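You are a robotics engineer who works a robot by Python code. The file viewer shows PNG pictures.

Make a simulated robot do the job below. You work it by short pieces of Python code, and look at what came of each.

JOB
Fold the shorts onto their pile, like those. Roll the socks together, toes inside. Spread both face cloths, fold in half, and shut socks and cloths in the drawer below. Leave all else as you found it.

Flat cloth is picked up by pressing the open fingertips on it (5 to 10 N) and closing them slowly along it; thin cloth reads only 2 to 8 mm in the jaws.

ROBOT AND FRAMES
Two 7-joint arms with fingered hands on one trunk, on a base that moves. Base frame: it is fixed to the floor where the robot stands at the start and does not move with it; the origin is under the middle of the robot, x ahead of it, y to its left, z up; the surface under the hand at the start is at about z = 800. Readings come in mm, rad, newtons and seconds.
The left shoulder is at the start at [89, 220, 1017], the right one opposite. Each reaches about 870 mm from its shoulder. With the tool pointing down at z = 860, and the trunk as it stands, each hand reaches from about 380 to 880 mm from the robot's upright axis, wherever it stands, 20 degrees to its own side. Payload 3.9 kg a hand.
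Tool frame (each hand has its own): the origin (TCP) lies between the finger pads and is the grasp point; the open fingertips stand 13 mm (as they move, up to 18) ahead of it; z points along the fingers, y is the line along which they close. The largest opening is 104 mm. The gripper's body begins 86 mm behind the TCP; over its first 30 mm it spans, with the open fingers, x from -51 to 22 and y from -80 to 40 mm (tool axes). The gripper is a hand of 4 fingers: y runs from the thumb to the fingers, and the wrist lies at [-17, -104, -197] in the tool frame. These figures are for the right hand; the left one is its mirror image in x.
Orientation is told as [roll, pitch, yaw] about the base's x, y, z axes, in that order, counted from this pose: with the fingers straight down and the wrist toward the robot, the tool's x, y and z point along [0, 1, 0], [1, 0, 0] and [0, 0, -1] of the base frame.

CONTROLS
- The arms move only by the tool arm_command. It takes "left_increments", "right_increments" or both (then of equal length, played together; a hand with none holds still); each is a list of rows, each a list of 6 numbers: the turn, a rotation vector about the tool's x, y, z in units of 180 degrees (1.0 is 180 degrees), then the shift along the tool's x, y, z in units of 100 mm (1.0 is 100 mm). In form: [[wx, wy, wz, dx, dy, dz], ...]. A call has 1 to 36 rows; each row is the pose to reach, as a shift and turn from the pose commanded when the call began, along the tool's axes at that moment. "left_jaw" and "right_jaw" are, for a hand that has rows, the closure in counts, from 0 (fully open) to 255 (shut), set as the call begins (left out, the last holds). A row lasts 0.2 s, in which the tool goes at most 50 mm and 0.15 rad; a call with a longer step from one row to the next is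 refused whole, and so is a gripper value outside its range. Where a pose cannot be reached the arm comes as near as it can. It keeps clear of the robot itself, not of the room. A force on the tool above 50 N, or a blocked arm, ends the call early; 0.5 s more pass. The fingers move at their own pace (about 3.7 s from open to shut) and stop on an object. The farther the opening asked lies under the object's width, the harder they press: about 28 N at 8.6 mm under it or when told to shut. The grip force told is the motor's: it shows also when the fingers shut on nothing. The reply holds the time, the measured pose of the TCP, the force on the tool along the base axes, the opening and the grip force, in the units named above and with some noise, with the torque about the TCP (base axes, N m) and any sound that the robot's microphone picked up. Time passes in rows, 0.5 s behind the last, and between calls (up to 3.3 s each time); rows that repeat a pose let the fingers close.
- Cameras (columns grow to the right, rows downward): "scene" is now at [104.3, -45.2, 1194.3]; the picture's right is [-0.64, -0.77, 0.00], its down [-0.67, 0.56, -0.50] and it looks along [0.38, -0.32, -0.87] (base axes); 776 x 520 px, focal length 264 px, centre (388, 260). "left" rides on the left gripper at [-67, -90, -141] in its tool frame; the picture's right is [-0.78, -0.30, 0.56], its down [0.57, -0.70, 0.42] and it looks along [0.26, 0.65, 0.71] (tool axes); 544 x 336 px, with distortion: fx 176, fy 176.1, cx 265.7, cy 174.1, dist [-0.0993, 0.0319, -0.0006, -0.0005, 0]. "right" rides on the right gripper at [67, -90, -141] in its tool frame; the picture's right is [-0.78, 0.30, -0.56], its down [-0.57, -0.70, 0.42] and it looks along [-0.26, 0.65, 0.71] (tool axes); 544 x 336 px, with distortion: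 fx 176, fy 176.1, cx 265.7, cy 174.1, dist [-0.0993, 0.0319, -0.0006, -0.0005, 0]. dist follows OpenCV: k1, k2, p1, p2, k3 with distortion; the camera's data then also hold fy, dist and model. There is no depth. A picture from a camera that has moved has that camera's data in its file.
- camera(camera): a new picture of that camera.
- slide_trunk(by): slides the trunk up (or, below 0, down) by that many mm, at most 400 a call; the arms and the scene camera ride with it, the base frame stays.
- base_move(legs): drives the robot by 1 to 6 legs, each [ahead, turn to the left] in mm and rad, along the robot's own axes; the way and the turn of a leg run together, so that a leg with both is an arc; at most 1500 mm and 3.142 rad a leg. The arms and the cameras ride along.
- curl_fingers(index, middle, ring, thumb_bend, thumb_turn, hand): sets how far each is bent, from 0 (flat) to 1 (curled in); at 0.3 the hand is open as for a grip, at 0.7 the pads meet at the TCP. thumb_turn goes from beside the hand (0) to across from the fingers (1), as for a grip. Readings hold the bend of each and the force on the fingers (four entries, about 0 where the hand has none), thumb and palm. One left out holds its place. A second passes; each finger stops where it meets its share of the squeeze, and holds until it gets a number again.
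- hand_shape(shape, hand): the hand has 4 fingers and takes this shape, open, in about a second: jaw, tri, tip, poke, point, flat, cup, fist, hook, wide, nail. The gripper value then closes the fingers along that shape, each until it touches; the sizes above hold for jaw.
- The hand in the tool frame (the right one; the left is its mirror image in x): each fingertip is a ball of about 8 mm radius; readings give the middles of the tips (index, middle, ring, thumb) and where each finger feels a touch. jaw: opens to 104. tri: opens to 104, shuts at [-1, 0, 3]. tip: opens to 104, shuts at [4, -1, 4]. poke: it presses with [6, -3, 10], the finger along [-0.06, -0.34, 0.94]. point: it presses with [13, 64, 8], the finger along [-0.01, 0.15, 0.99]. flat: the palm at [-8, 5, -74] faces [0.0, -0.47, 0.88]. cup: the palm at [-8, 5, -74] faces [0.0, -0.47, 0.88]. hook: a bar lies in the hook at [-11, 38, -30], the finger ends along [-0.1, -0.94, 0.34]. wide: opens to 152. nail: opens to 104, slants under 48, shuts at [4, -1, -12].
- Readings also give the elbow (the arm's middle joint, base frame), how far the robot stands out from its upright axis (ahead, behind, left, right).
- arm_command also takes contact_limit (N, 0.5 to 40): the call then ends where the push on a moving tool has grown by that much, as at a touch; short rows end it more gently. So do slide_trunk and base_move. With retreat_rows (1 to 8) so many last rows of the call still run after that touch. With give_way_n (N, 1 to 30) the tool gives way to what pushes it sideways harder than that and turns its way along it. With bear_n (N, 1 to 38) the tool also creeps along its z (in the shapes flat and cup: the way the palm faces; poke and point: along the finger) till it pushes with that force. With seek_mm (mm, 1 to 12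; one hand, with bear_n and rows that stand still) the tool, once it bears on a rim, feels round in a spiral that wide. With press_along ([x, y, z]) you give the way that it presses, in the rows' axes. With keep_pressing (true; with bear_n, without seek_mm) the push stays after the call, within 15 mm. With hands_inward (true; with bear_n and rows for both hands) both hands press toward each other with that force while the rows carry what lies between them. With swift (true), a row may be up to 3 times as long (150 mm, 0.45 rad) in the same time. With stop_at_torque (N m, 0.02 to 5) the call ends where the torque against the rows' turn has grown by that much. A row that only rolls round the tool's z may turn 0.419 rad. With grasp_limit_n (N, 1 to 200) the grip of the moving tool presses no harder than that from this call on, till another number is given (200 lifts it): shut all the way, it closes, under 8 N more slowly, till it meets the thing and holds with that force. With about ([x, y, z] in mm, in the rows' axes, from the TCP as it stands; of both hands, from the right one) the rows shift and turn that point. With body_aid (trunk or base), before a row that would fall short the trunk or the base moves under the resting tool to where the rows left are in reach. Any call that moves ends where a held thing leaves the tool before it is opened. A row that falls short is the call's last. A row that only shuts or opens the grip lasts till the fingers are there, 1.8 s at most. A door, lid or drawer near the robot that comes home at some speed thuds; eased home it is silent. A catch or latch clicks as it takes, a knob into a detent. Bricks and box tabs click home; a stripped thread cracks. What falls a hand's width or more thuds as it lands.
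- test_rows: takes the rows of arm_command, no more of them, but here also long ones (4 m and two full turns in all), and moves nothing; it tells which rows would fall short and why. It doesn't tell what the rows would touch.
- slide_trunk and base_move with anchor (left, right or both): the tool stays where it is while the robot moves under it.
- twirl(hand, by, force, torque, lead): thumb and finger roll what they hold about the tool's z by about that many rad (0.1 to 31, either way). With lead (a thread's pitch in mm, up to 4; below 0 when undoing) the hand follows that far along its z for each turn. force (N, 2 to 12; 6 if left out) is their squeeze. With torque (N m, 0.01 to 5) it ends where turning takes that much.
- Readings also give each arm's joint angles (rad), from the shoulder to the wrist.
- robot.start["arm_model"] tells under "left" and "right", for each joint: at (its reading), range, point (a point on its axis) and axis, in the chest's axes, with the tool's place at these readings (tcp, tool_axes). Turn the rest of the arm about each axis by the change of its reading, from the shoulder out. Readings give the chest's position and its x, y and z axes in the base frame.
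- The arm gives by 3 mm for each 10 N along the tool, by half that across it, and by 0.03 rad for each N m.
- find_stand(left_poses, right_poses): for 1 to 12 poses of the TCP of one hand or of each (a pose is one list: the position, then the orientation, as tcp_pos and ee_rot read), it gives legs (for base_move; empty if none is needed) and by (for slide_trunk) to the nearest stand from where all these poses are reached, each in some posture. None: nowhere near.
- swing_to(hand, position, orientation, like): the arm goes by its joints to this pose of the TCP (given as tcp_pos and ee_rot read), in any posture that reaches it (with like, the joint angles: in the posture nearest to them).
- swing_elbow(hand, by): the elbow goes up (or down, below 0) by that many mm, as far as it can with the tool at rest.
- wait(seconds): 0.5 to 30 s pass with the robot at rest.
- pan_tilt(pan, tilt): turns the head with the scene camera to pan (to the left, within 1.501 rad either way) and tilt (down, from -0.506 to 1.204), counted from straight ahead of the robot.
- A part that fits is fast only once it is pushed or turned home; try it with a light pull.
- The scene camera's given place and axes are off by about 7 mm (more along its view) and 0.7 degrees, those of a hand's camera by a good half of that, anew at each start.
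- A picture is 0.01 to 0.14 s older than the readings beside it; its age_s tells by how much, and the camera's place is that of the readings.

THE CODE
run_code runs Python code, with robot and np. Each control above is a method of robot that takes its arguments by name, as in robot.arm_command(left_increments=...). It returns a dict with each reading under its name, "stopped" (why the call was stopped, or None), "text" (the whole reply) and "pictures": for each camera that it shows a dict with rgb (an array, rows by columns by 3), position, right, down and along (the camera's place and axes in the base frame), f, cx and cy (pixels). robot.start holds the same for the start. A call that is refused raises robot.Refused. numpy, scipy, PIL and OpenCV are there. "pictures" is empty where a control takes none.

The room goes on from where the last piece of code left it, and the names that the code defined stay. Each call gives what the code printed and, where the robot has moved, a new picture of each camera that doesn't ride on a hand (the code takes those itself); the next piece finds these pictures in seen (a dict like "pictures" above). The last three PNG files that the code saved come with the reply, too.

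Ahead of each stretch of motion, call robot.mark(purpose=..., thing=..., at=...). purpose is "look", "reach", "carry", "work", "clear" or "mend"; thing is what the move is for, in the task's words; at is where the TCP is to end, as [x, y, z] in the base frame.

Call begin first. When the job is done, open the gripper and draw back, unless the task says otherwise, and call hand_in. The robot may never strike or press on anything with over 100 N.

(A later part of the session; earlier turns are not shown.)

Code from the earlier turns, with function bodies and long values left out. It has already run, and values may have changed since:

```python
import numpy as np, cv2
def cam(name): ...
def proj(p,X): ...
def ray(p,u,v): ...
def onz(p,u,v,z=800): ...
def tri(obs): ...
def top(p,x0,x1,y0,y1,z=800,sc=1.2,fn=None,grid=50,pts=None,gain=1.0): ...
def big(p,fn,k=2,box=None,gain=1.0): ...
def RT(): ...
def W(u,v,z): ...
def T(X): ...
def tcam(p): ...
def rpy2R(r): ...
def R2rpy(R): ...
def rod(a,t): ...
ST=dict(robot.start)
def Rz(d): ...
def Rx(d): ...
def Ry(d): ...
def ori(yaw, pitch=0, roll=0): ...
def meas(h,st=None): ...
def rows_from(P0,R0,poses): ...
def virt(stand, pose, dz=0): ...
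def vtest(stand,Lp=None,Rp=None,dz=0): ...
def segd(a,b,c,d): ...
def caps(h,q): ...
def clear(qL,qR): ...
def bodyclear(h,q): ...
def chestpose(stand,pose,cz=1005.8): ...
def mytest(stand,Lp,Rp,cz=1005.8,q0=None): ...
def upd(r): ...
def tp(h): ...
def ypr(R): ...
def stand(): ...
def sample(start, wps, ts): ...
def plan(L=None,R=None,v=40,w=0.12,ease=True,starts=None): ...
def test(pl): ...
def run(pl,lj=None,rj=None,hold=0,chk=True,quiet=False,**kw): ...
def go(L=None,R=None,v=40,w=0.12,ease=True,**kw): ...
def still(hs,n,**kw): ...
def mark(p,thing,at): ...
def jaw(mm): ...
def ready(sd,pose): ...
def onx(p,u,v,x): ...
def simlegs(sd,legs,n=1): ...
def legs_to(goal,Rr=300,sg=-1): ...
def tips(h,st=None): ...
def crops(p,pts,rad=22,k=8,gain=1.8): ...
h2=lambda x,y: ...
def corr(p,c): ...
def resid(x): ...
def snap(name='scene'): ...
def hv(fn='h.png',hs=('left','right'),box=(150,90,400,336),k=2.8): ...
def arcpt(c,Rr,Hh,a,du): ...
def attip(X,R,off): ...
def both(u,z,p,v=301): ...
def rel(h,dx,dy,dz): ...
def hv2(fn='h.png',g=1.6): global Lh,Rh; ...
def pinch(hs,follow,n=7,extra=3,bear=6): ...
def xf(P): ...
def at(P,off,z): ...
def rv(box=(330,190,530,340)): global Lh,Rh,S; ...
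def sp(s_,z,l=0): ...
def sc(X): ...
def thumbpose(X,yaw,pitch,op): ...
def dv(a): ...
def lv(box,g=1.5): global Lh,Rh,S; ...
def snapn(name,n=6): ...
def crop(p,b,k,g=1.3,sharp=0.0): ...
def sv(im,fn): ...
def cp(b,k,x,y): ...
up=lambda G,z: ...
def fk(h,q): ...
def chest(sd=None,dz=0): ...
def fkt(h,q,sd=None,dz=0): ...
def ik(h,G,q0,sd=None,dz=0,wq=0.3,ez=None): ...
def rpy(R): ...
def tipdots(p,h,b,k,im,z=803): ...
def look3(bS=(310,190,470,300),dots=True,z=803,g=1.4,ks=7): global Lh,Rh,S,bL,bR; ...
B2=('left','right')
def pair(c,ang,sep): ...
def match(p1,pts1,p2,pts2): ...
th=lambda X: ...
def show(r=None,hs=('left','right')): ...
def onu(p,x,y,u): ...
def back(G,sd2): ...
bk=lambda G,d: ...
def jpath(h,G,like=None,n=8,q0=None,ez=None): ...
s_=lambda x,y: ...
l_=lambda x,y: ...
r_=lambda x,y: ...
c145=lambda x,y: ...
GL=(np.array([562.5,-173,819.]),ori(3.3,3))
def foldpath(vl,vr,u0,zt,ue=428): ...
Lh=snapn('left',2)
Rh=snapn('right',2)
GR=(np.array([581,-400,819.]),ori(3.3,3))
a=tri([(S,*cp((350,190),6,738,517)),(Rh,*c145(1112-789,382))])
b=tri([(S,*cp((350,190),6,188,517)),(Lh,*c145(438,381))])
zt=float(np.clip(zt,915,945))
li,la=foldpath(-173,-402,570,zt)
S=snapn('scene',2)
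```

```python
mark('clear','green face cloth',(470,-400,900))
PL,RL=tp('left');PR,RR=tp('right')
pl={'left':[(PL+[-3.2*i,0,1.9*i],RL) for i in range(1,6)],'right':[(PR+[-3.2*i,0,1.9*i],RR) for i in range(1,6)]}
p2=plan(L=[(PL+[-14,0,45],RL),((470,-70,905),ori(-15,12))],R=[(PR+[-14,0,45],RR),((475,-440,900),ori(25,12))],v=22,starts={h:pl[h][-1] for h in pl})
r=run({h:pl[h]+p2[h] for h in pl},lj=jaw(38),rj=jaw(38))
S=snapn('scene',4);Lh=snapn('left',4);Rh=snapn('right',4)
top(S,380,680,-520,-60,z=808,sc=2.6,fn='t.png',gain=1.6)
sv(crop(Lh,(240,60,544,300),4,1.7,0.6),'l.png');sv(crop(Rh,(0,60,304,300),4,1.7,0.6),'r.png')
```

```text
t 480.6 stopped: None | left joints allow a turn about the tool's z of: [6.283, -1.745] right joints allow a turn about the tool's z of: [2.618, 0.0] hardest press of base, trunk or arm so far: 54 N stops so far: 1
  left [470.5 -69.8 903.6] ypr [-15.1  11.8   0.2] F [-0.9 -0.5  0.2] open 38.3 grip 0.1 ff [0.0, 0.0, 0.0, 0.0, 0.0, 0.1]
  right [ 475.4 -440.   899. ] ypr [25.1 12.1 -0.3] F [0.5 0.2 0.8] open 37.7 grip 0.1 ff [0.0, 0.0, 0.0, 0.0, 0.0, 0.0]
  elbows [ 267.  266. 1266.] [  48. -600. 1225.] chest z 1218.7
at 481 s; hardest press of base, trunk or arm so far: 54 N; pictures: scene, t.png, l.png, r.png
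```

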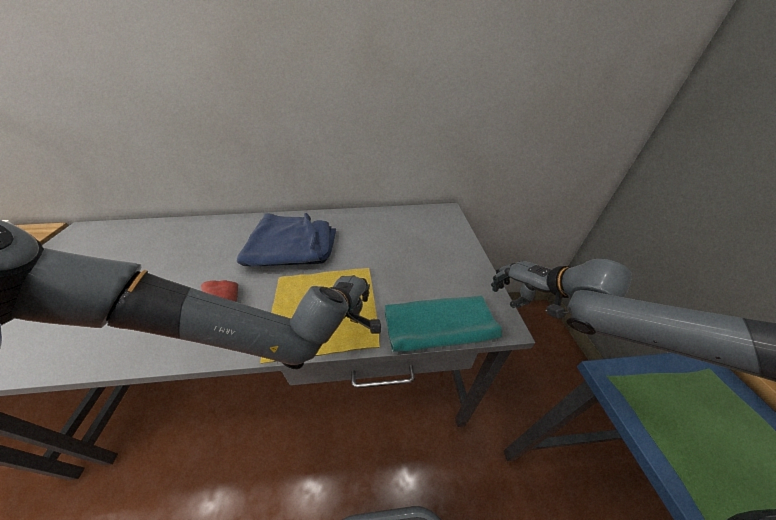

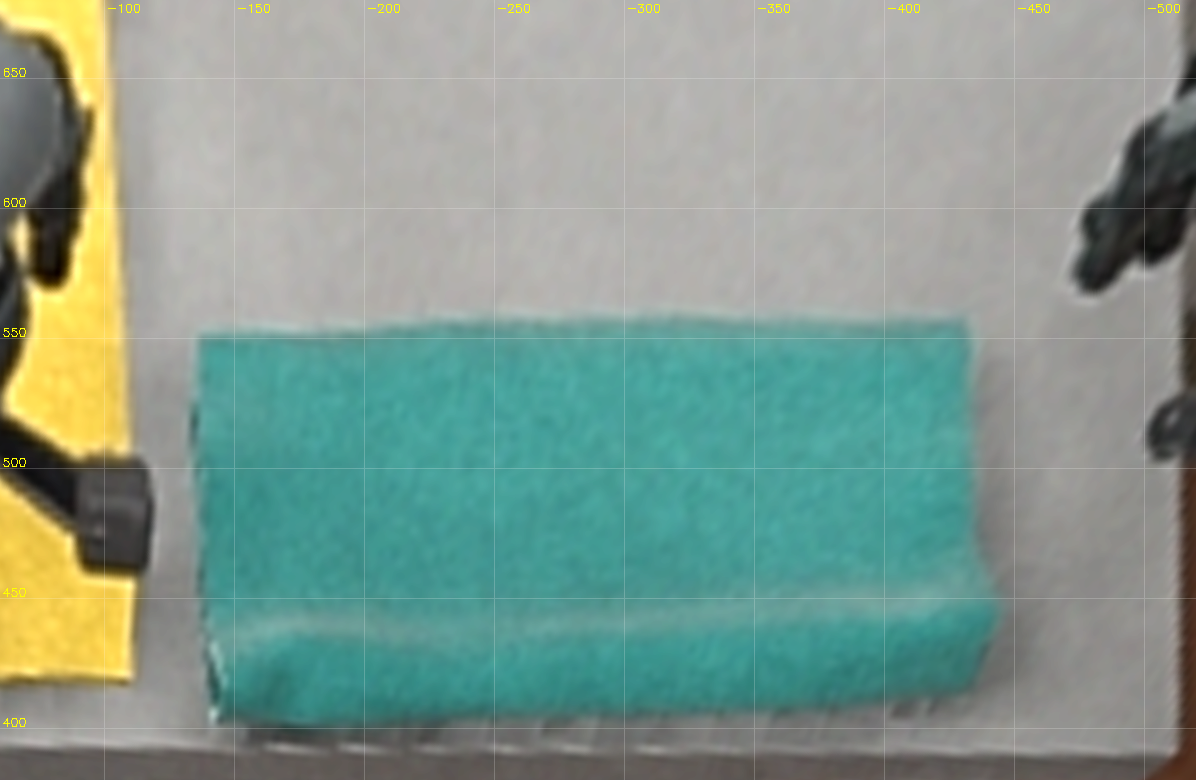

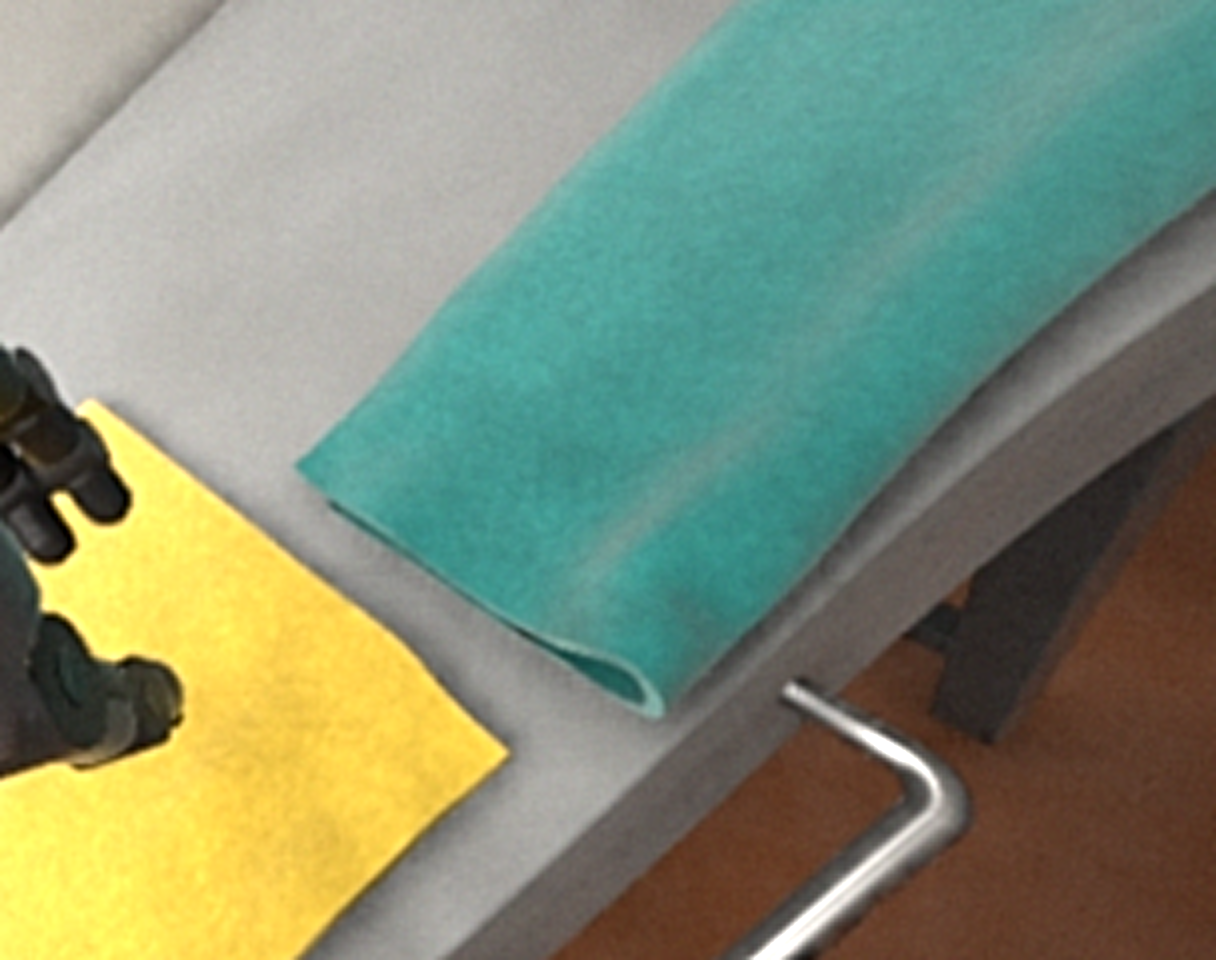

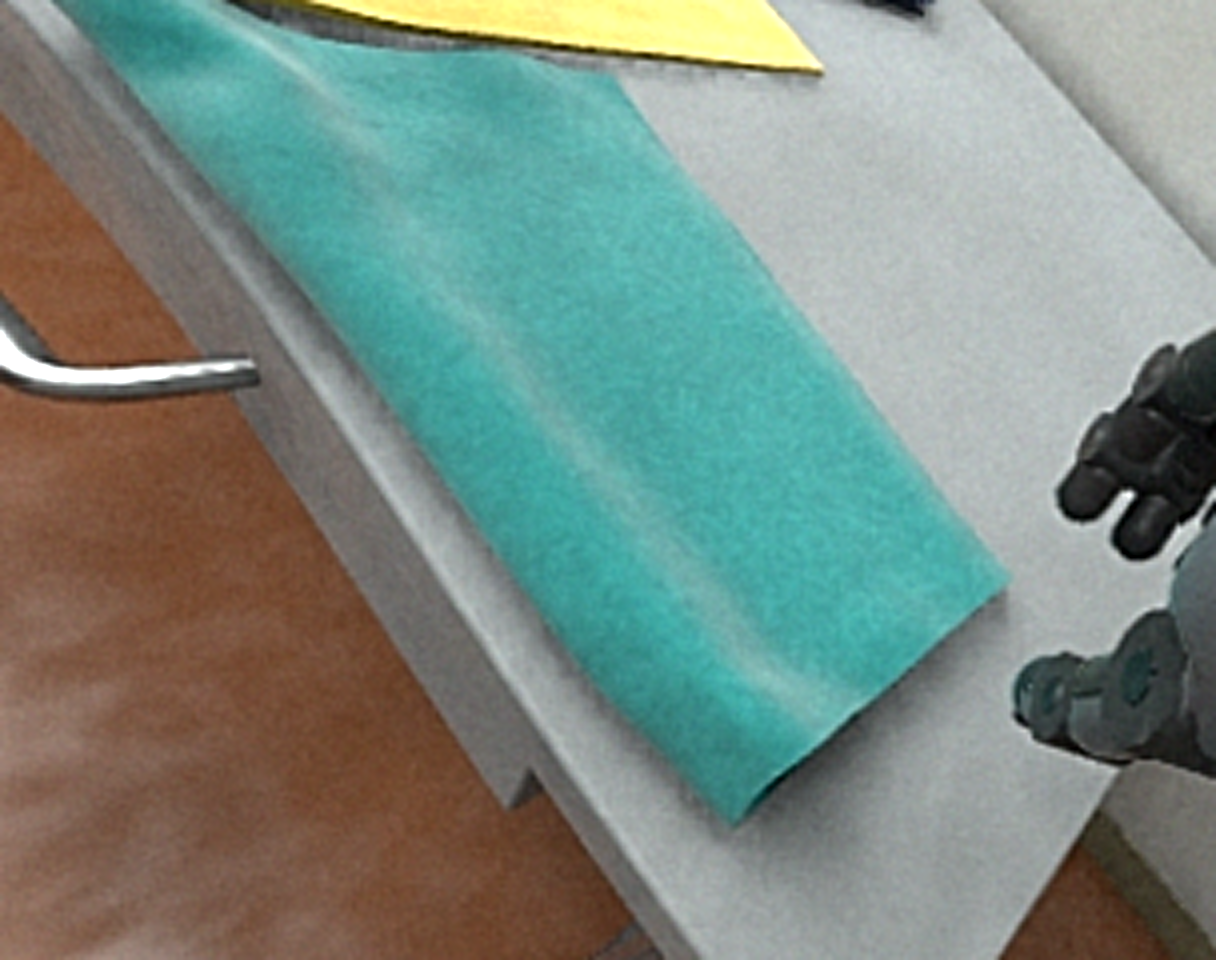

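```python
import inspect
p=snap('scene')
sv(p['rgb'],'s.png')
print(tp('left'),tp('right'),stand())
```

```text
(array([470.5, -69.8, 903.6]), array([[ 0.3,  0.9,  0.2],
       [ 1. , -0.3, -0. ],
       [ 0. ,  0.2, -1. ]])) (array([ 475.4, -440. ,  899. ]), array([[-0.4,  0.9,  0.2],
       [ 0.9,  0.4,  0.1],
       [-0. ,  0.2, -1. ]])) (np.float64(-74.7038910631092), np.float64(-88.66560020679448), 0.10143621650081597)
at 481 s; hardest press of base, trunk or arm so far: 54 N; pictures: s.png
```

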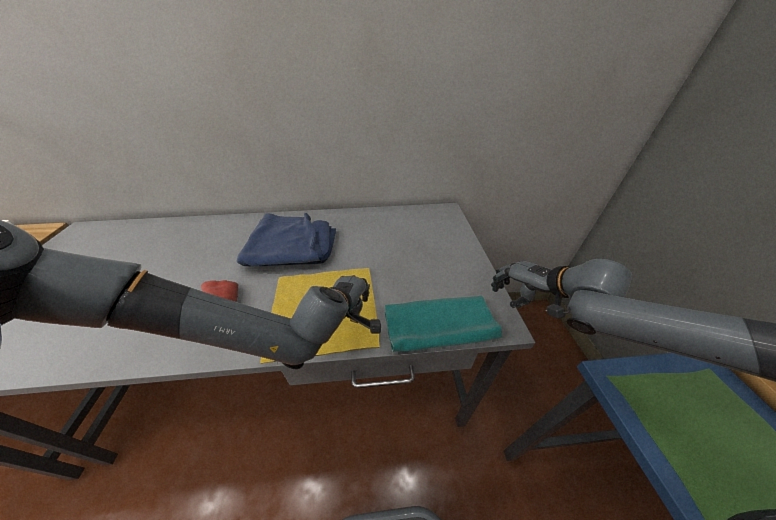

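```python
S=snapn('scene',6)
top(S,350,800,-520,450,z=802,sc=1.3,fn='t.png',gain=1.3);
hv2()
```

```text
at 481 s; hardest press of base, trunk or arm so far: 54 N; pictures: t.png, h.png
```

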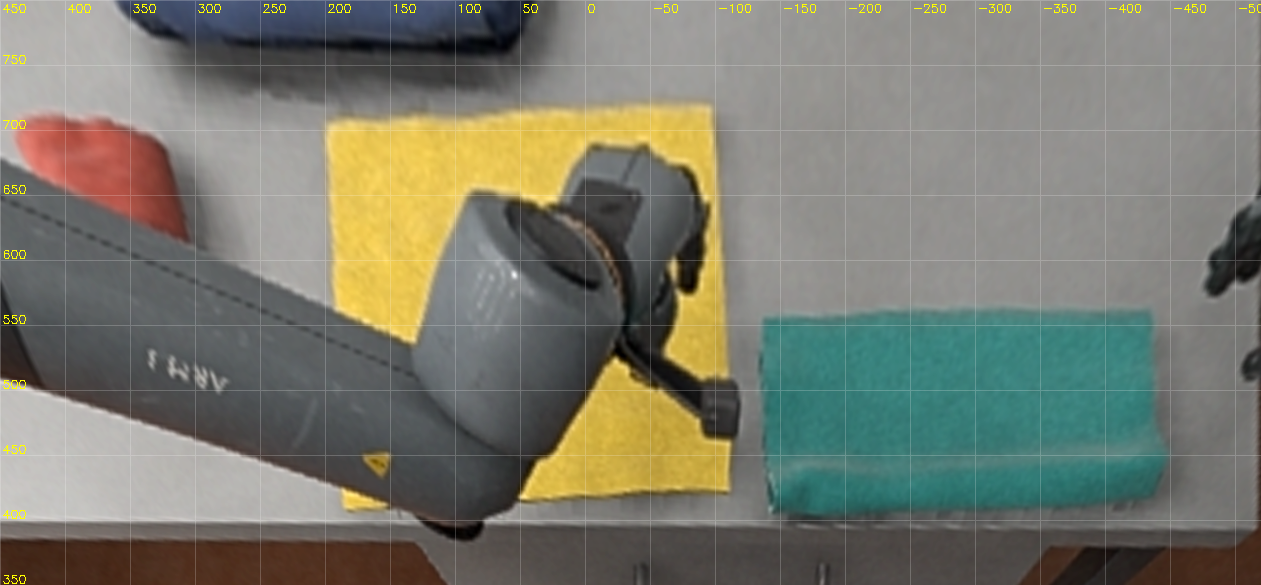

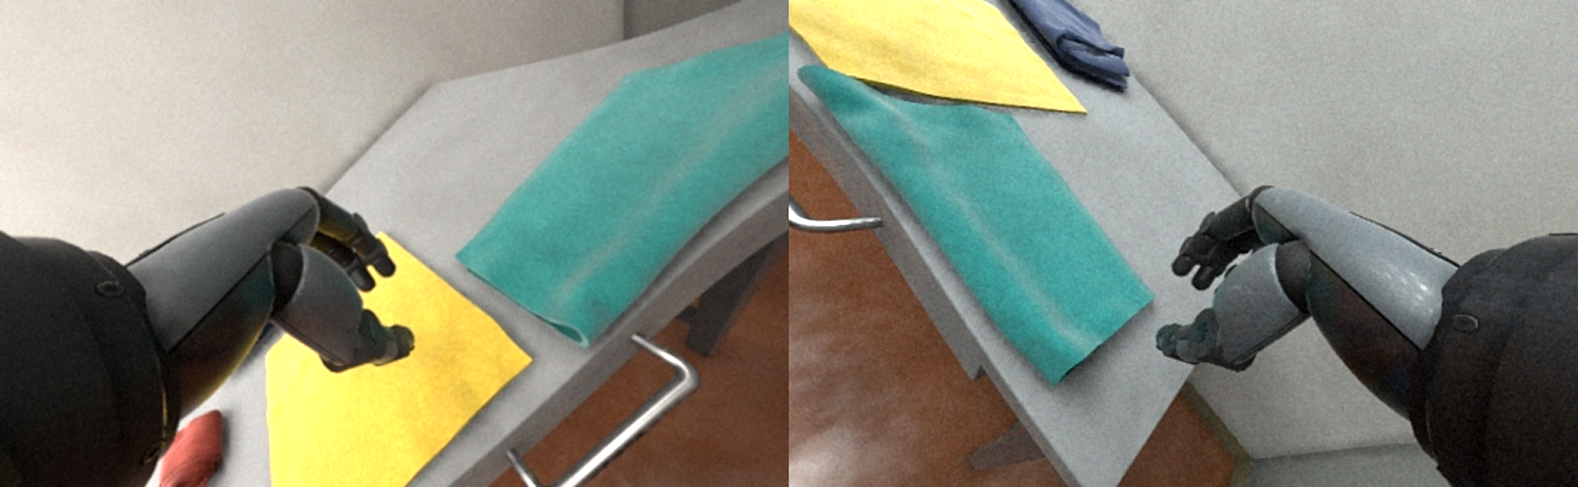

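```python
PL=(np.array([560.,160,819]),ori(2.5,3));PR=(np.array([571.,-71,819]),ori(2.5,3))
app=dict(L=[((520,60,895),ori(-4,8)),((557,152,858),ori(2,4)),PL],R=[((535,-200,895),ori(12,8)),((569,-80,858),ori(4,4)),PR])
li,la=foldpath(160,-71,565,945)
pl=plan(L=app['L']+li['L']+la['L'],R=app['R']+li['R']+la['R'])
print(test(pl))
for h,k in(('left','L'),('right','R')):
    q=np.array(ST[h+'_joint angles']);print(h,q.round(2))
    for G in app[k]+li[k]+la[k]:
        G=(np.array(G[0],float),G[1]);q,e,pts,m=ik(h,G,q)
        print('  ',G[0].round(),q.round(2),round(e,1),pts[3].round(),round(m,2))
```

```text
every row is in reach
left [ 1.6  0.9 -2.1  2.1  0.2 -0.9  2. ]
   [520.  60. 895.] [ 1.6  1.1 -2.1  2.   0.3 -0.7  2. ] 0.0 [ 229.  318. 1280.] 0.43
   [557. 152. 858.] [ 1.5  1.1 -2.2  1.8  0.4 -0.6  1.9] 0.0 [ 222.  328. 1268.] 0.39
   [560. 160. 819.] [ 1.4  1.1 -2.1  1.7  0.3 -0.5  2. ] 0.0 [ 230.  322. 1241.] 0.41
   [577. 160. 880.] [ 1.6  1.1 -2.2  1.7  0.5 -0.4  1.8] 0.0 [ 226.  320. 1287.] 0.32
   [615. 160. 945.] [ 1.8  1.1 -2.3  1.7  0.7 -0.4  1.7] 0.0 [ 229.  303. 1325.] 0.25
   [657. 160. 969.] [ 1.8  1.  -2.3  1.6  0.8 -0.3  1.6] 0.0 [ 242.  285. 1327.] 0.24
   [649. 160. 948.] [ 1.7  1.1 -2.3  1.6  0.7 -0.3  1.7] 0.0 [ 241.  294. 1311.] 0.29
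   [605. 160. 938.] [ 1.6  1.2 -2.2  1.7  0.4 -0.4  1.8] 0.0 [ 212.  331. 1299.] 0.39
   [550. 160. 921.] [ 1.5  1.4 -2.1  1.9  0.1 -0.5  2. ] 0.0 [ 175.  365. 1280.] 0.47
   [500. 160. 877.] [ 1.2  1.4 -2.   1.9 -0.4 -0.6  2.3] 0.0 [ 152.  384. 1247.] 0.54
   [450. 160. 832.] [ 1.1  1.4 -2.   1.9 -0.8 -0.8  2.5] 0.0 [ 142.  389. 1218.] 0.51
   [428. 160. 823.] [ 1.   1.4 -2.   1.9 -0.9 -0.9  2.5] 0.0 [ 136.  392. 1212.] 0.46
right [ 0.3  1.6 -0.8  2.   0.9 -0.2  0.5]
   [ 535. -200.  895.] [ 0.7  0.9 -1.   1.9  0.3 -1.   1.1] 0.0 [ 175. -502. 1079.] 0.6
   [569. -80. 858.] [ 0.8  0.4 -1.1  1.5  0.3 -1.2  1.2] 0.0 [ 236. -379. 1055.] 0.84
   [571. -71. 819.] [ 0.8  0.4 -1.2  1.4  0.2 -1.1  1.2] 0.0 [ 234. -358. 1045.] 0.77
   [577. -71. 880.] [ 0.9  0.4 -1.1  1.5  0.3 -1.2  1.2] 0.0 [ 246. -363. 1063.] 0.76
   [615. -71. 945.] [ 1.   0.4 -1.   1.4  0.4 -1.3  1.1] 0.0 [ 267. -354. 1094.] 0.74
   [657. -71. 969.] [ 1.1  0.4 -1.   1.2  0.4 -1.2  1.1] 0.0 [ 279. -337. 1114.] 0.76
   [649. -71. 948.] [ 1.1  0.4 -1.   1.3  0.4 -1.1  1.1] 0.0 [ 273. -341. 1103.] 0.77
   [605. -71. 938.] [ 0.9  0.4 -1.1  1.5  0.3 -1.2  1.2] 0.0 [ 256. -370. 1081.] 0.79
   [550. -71. 921.] [ 0.8  0.5 -1.1  1.7  0.1 -1.3  1.3] 0.0 [ 229. -399. 1055.] 0.75
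   [500. -71. 877.] [ 0.7  0.6 -1.2  1.8 -0.2 -1.2  1.4] 0.0 [ 193. -420. 1027.] 0.71
   [450. -71. 832.] [ 0.5  0.6 -1.3  1.8 -0.5 -1.2  1.6] 0.0 [ 158. -434. 1006.] 0.71
   [428. -71. 823.] [ 0.5  0.6 -1.4  1.8 -0.6 -1.2  1.7] 0.0 [ 146. -439. 1001.] 0.7
at 481 s; hardest press of base, trunk or arm so far: 54 N; pictures: scene
```

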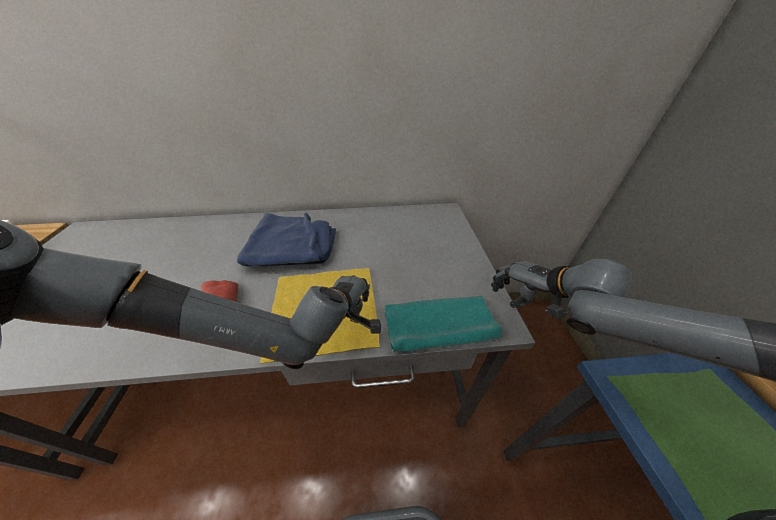

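```python
mark('reach','yellow face cloth',PL[0])
app=dict(L=[((520,60,895),ori(-4,8)),((557,152,858),ori(2,4)),((560,160,821),ori(2.5,3))],R=[((535,-200,895),ori(12,8)),((569,-80,858),ori(4,4)),((571,-71,821),ori(2.5,3))])
go(**app,v=40,lj=jaw(44),rj=jaw(44))
print(tips('left'),tips('right'))
hv2()
S=snapn('scene',4)
top(S,350,800,-300,350,z=802,sc=1.6,fn='t.png',gain=1.3);
a=top(Lh,380,760,-150,250,z=802,sc=1.6,gain=1.3);b=top(Rh,380,760,-150,250,z=802,sc=1.6,gain=1.3);sv(np.hstack([a,b]),'u.png')
```

```text
t 483.4 stopped: None | left joints allow a turn about the tool's z of: [1.92, -2.269] right joints allow a turn about the tool's z of: [1.222, -1.745] hardest press of base, trunk or arm so far: 54 N stops so far: 1
  left [559.5 160.4 820.3] ypr [ 2.6  3.1 -0.1] F [-0.   0.1  0.1] open 43.2 grip 0.0 ff [0.1, 0.1, 0.0, 0.0, 0.1, 0.0]
  right [570.5 -70.5 820.9] ypr [ 2.6  3.  -0.2] F [ 0.3 -0.1  0.6] open 44.1 grip 0.0 ff [0.0, 0.0, 0.0, 0.1, 0.0, 0.0]
  elbows [ 228.  324. 1240.] [ 226. -352. 1034.] chest z 1218.7
[[590.6 152.9 818.1]
 [589.  172.5 818.1]
 [587.4 194.3 821.1]
 [529.6 159.1 815.5]] [[ 600.3  -59.8  819. ]
 [ 600.6  -79.8  818.7]
 [ 601.5 -101.1  822.3]
 [ 539.6  -71.5  816.4]]
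at 483 s; hardest press of base, trunk or arm so far: 54 N; pictures: scene, h.png, t.png, u.png
```

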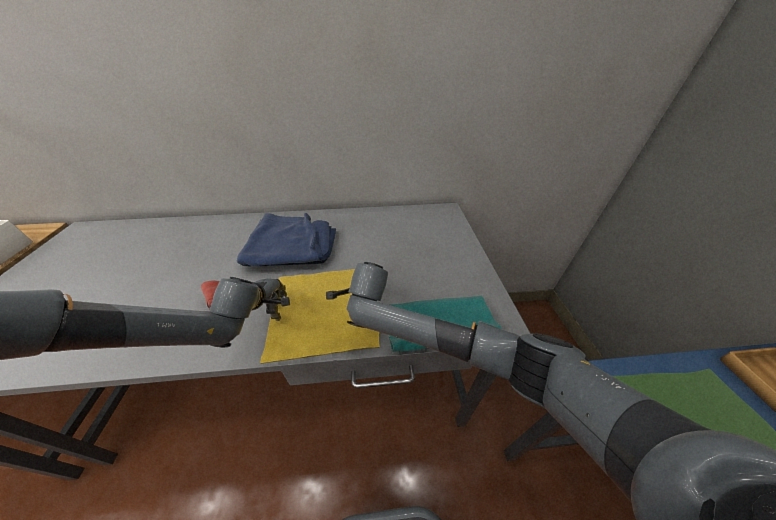

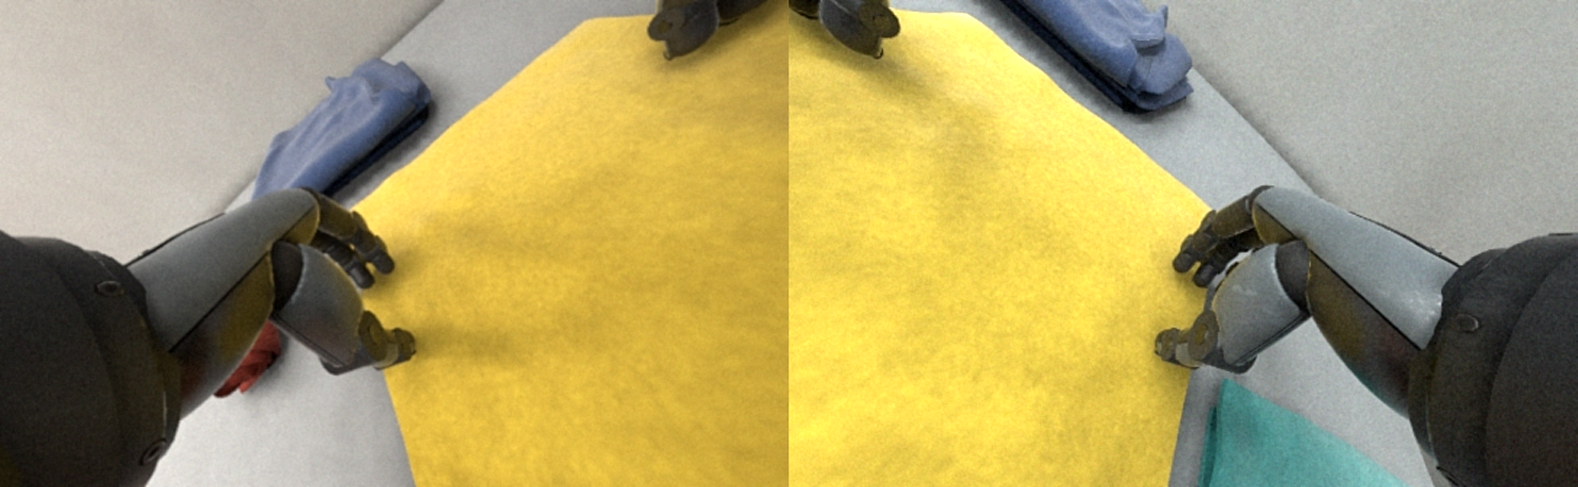

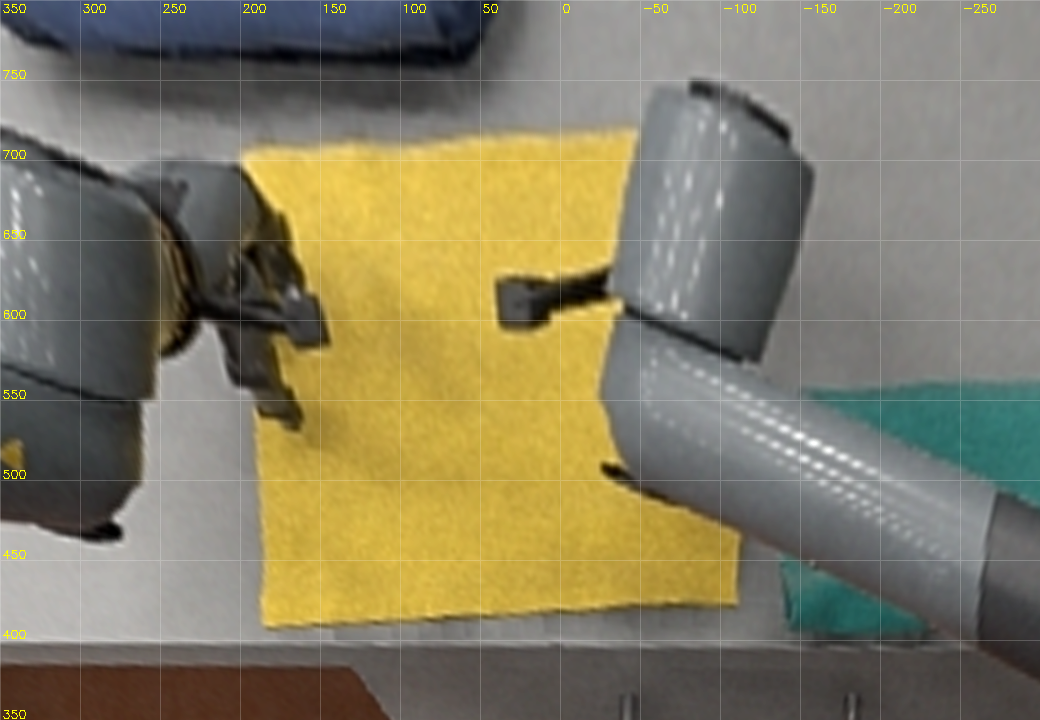

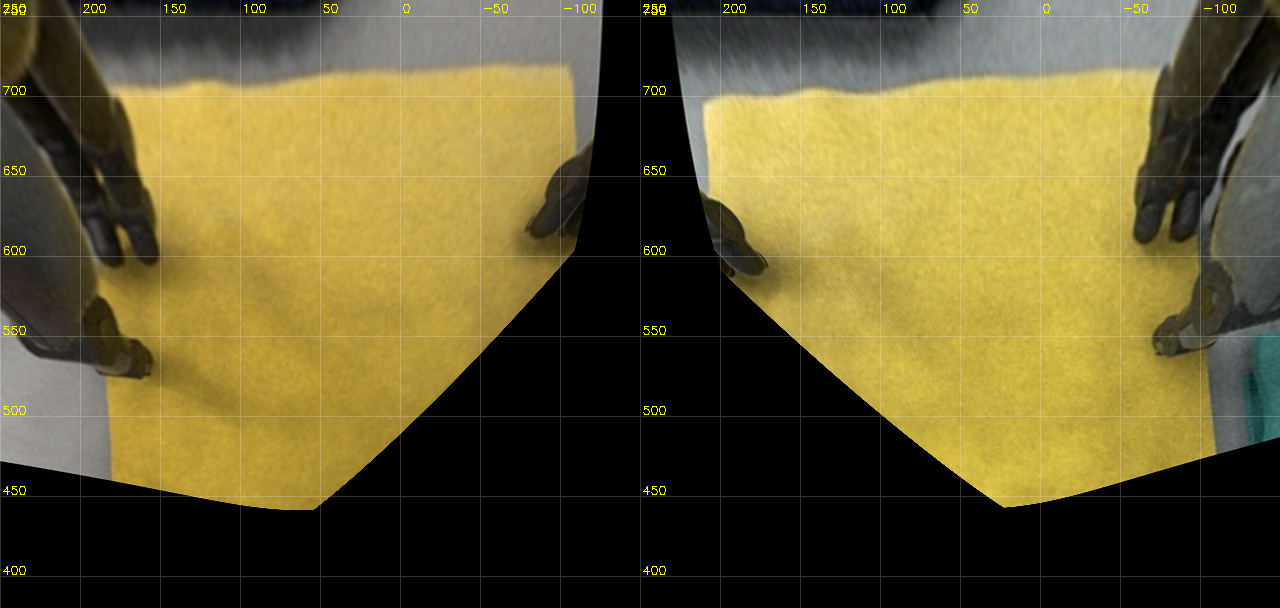

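```python
mark('work','yellow face cloth',(564,160,812))
r=upd(robot.arm_command(left_increments=[[0,0,0,0,0.04,0]]*5,right_increments=[[0,0,0,0,0.04,0]]*5,bear_n=8));show(r)
pinch(B2,0,n=6,extra=4,bear=8)
print(tips('left'),tips('right'))
hv2()
S=snapn('scene',4)
top(S,350,800,-300,350,z=802,sc=1.6,fn='t.png',gain=1.3);
a=top(Lh,380,760,-150,250,z=802,sc=1.6,gain=1.3);b=top(Rh,380,760,-150,250,z=802,sc=1.6,gain=1.3);sv(np.hstack([a,b]),'u.png')
```

```text
t 484.9 stopped: None | left joints allow a turn about the tool's z of: [1.745, -2.269] right joints allow a turn about the tool's z of: [1.047, -1.571] hardest press of base, trunk or arm so far: 54 N stops so far: 1
  left [563.  159.5 815. ] ypr [ 2.6  3.  -0.2] F [0.  0.  7.3] open 44.4 grip 0.0 ff [0.0, 0.0, 0.0, 0.0, 0.0, 0.0]
  right [574.7 -70.1 815.2] ypr [ 2.7  2.9 -0.1] F [ 0.1 -0.6  7. ] open 44.4 grip 0.0 ff [0.0, 0.0, 0.0, 0.0, 0.1, 0.0]
  elbows [ 231.  321. 1234.] [ 226. -347. 1034.] chest z 1218.8
t 489.3 stopped: None | left joints allow a turn about the tool's z of: [1.745, -2.269] right joints allow a turn about the tool's z of: [1.047, -1.571] hardest press of base, trunk or arm so far: 54 N stops so far: 1
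  left [563.4 158.6 814.8] ypr [ 2.6  3.4 -0.3] F [-0.5 -1.7  7.1] open 0.0 grip 28.0 ff [0.0, 0.1, 0.0, 0.0, 0.0, 0.1]
  right [574.  -69.1 814.7] ypr [2.7 3.3 0.1] F [-1.5  0.9  9.1] open 0.0 grip 28.1 ff [0.0, 0.0, 0.1, 0.0, 0.0, 0.1]
  elbows [ 231.  321. 1232.] [ 226. -346. 1034.] chest z 1218.6
[[566.5 151.4 811.7]
 [565.1 170.4 810.9]
 [561.3 187.7 815.2]
 [550.  159.8 811.1]] [[576.6 -62.3 811. ]
 [575.2 -79.7 811.2]
 [575.4 -98.  815.1]
 [560.8 -69.9 810.5]]
at 489 s; hardest press of base, trunk or arm so far: 54 N; pictures: scene, h.png, t.png, u.png
```

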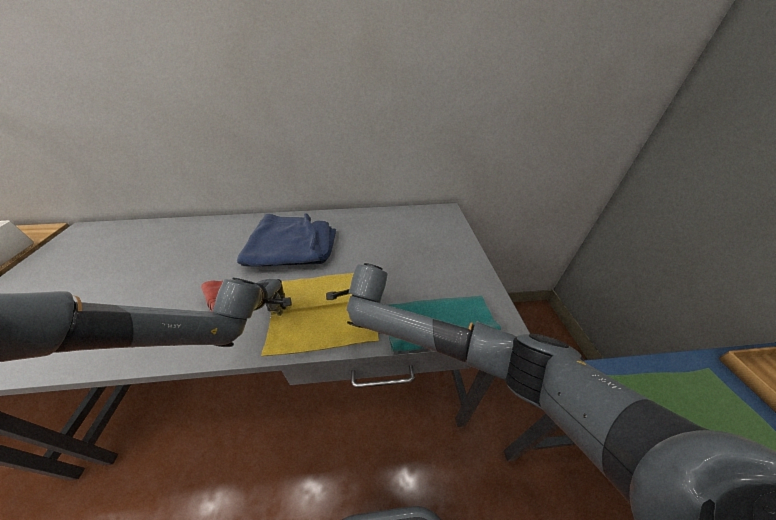

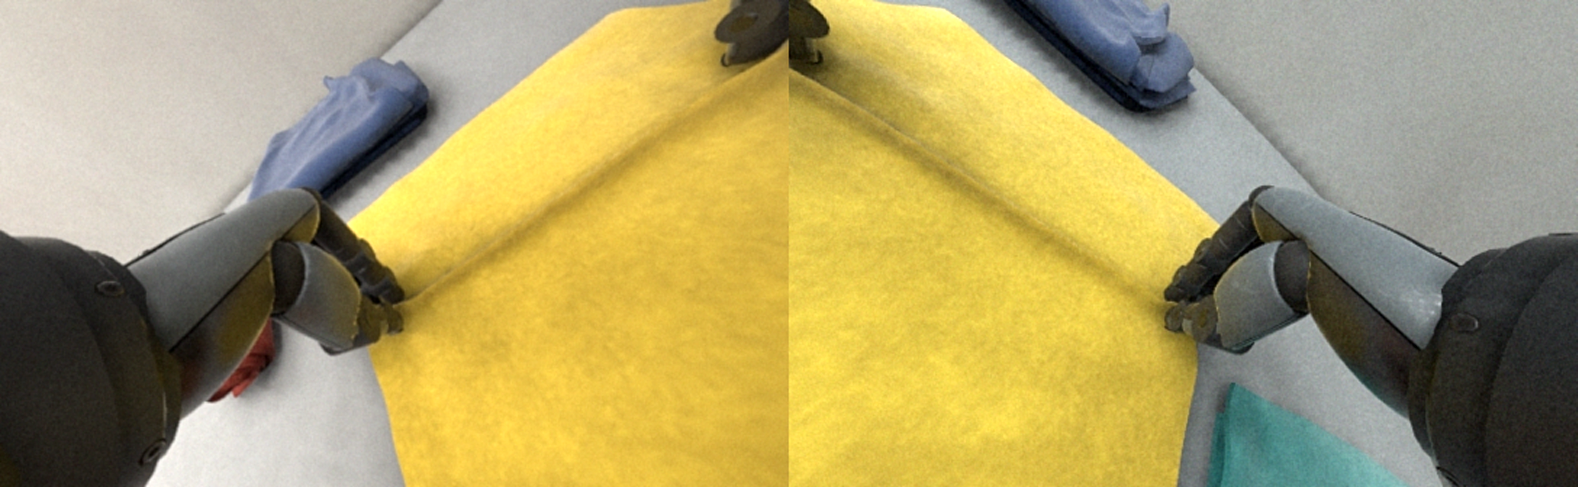

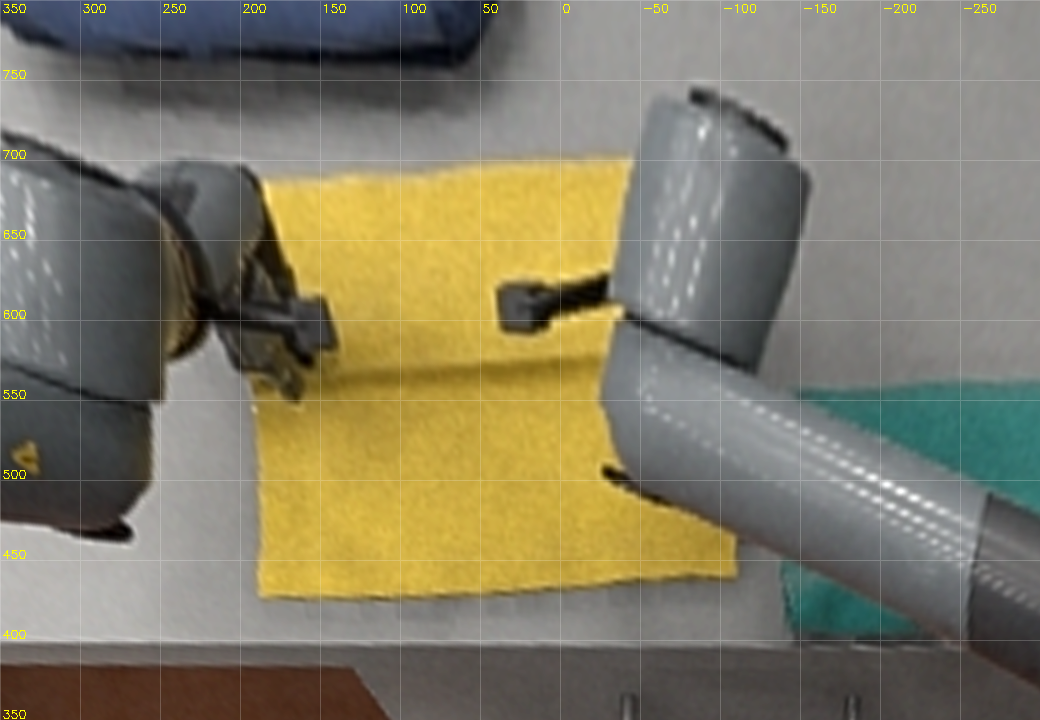

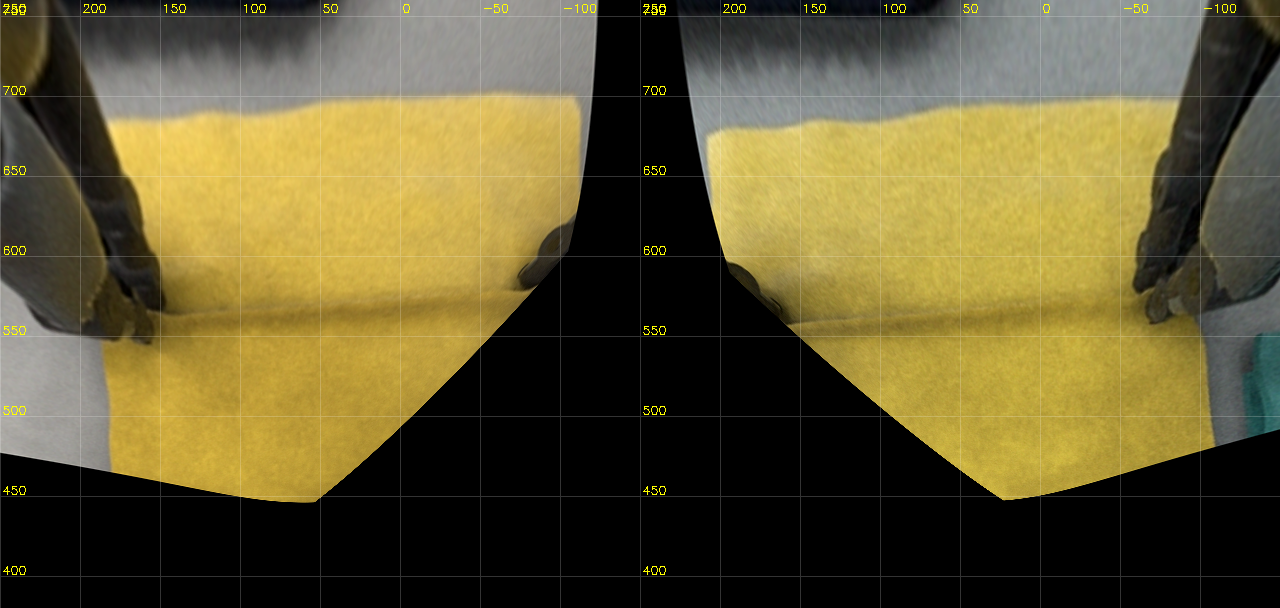

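```python
li,la=foldpath(160,-71,565,945)
mark('work','yellow face cloth',(428,160,823))
go(**li,v=20,hold=1)
hv2()
S=snapn('scene',4)
crop(S,(230,230,420,380),5,1.4,1) if False else None
sv(cv2.resize(S['rgb'][220:380,220:430],None,fx=5,fy=5,interpolation=cv2.INTER_CUBIC),'t.png')
```

```text
t 492.2 stopped: None | left joints allow a turn about the tool's z of: [0.349, -1.92] right joints allow a turn about the tool's z of: [0.873, -1.396] hardest press of base, trunk or arm so far: 54 N stops so far: 1
  left [658.9 160.  963.2] ypr [-2.3  7.8  0.1] F [-0.8 -2.6  0. ] open 0.0 grip 28.3 ff [0.0, 0.1, 0.1, 0.0, 0.0, 0.0]
  right [659.6 -71.1 963.8] ypr [ 2.3  7.5 -0.1] F [0.5 2.6 0. ] open 0.0 grip 27.9 ff [0.0, 0.0, 0.0, 0.0, 0.0, 0.0]
  elbows [ 238.  300. 1302.] [ 274. -326. 1101.] chest z 1218.5
at 493 s; hardest press of base, trunk or arm so far: 54 N; pictures: scene, h.png, t.png
```

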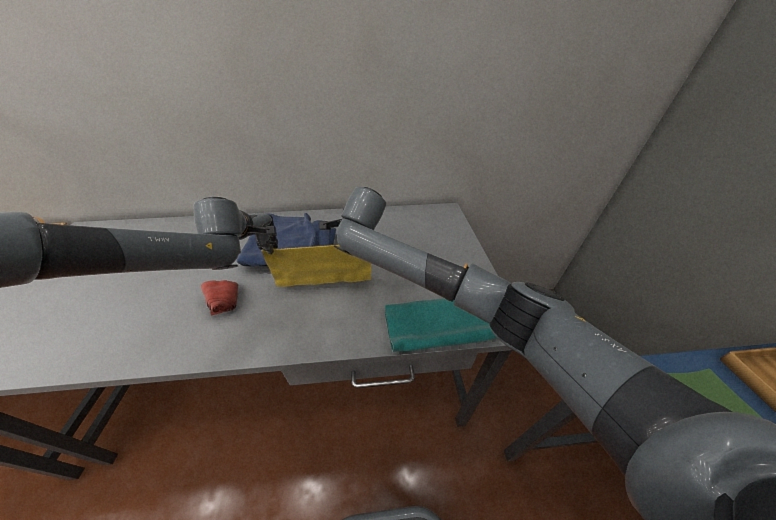

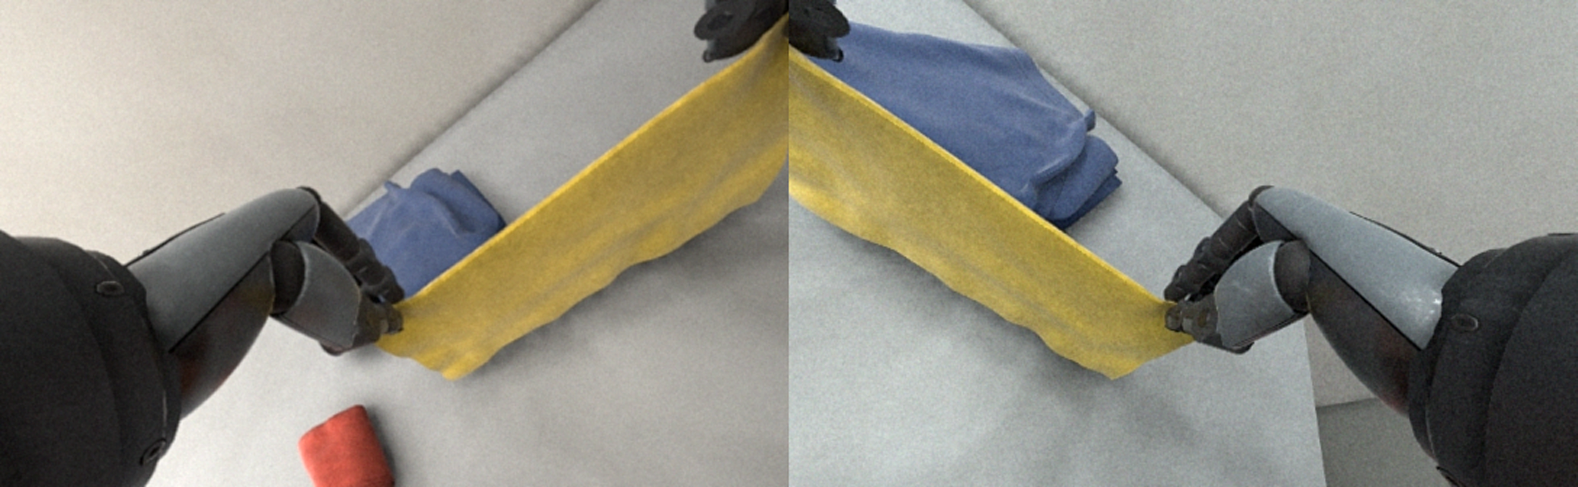

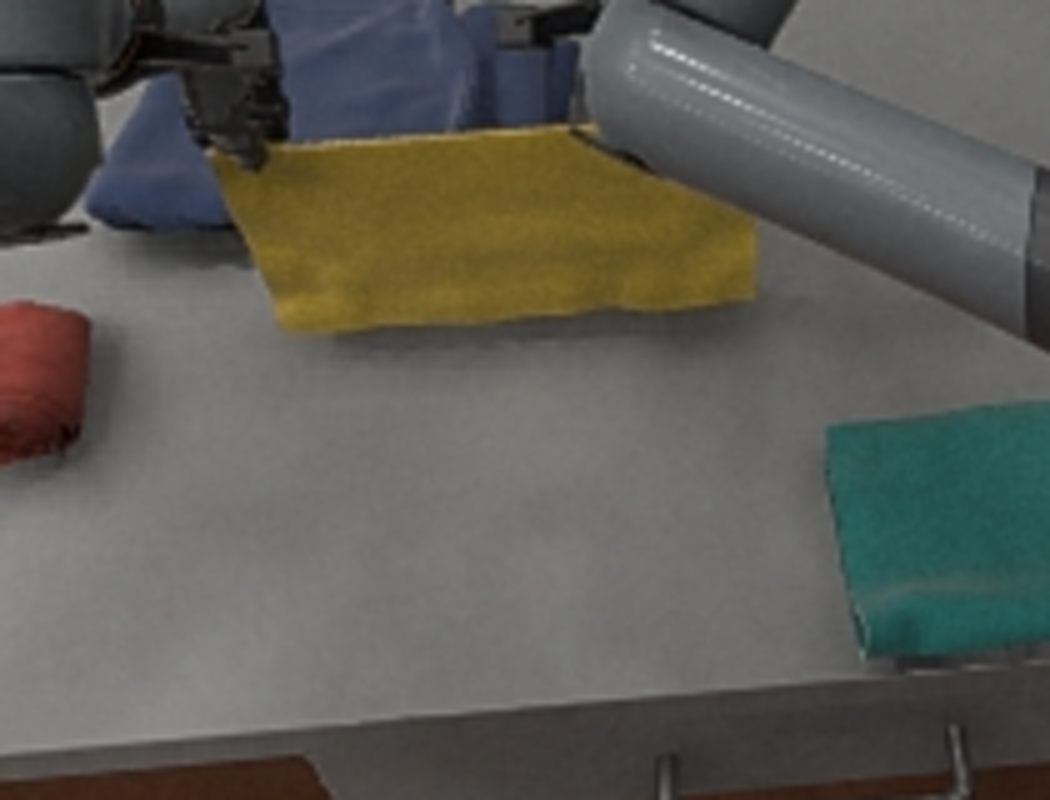

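```python
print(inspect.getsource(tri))
print(tri([(S,(276,286)),(Lh,(443/1.45,378/1.45))]) if True else None)
print(tri([(S,(371,279.5)),(Rh,((1113-789)/1.45,378/1.45))]))
```

```text
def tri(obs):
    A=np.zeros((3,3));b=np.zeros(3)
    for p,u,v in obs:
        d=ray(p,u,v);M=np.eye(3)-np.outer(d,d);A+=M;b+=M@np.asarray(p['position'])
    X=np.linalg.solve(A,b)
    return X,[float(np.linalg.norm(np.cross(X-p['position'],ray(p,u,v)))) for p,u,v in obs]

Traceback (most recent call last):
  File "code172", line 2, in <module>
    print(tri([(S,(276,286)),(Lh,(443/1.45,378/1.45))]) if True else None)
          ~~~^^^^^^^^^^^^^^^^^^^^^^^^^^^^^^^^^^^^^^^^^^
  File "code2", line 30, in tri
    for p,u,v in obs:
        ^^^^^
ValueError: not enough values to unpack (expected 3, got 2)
at 493 s; hardest press of base, trunk or arm so far: 54 N; pictures: none, as the robot has not moved
```

```python
print(tri([(S,276,286),(Lh,443/1.45,378/1.45)]))
print(tri([(S,371,279.5),(Rh,(1113-789)/1.45,378/1.45)]))
print(tips('left'),tips('right'))
```

```text
(array([649.2, 191.7, 817.5]), [0.21043890750616706, 0.21043890750611624])
(array([ 648.6, -100.3,  814.1]), [2.0711512995956065, 2.0711512995955466])
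[[661.5 152.6 960.3]
 [661.9 171.6 959.5]
 [659.2 189.2 963.7]
 [645.9 162.3 958.5]] [[ 662.5  -64.3  960.3]
 [ 661.   -81.7  960.4]
 [ 660.8 -100.   964.4]
 [ 647.8  -71.2  959.2]]
at 493 s; hardest press of base, trunk or arm so far: 54 N; pictures: none, as the robot has not moved
```

```python
go(**la,v=18)
hv2()
S=snapn('scene',4)
top(S,350,800,-300,350,z=802,sc=1.6,fn='t.png',gain=1.3);
a=top(Lh,380,660,-150,250,z=802,sc=1.9,gain=1.3);b=top(Rh,380,660,-150,250,z=802,sc=1.9,gain=1.3);sv(np.hstack([a,b]),'u.png')
```

```text
t 497.4 stopped: None | left joints allow a turn about the tool's z of: [0.698, -2.443] right joints allow a turn about the tool's z of: [1.396, -3.665] hardest press of base, trunk or arm so far: 54 N stops so far: 1
  left [427.5 161.1 823.4] ypr [-8.6 27.8  0.2] F [-0.8 -3.1  0.2] open 0.0 grip 27.9 ff [0.0, 0.1, 0.0, 0.0, 0.0, 0.0]
  right [428.  -71.6 822.4] ypr [ 8.3 27.9 -0.2] F [1.1 2.6 1.7] open 0.0 grip 28.1 ff [0.0, 0.1, 0.1, 0.0, 0.0, 0.0]
  elbows [ 113.  401. 1196.] [ 127. -434.  985.] chest z 1217.4
at 497 s; hardest press of base, trunk or arm so far: 54 N; pictures: scene, h.png, t.png, u.png
```

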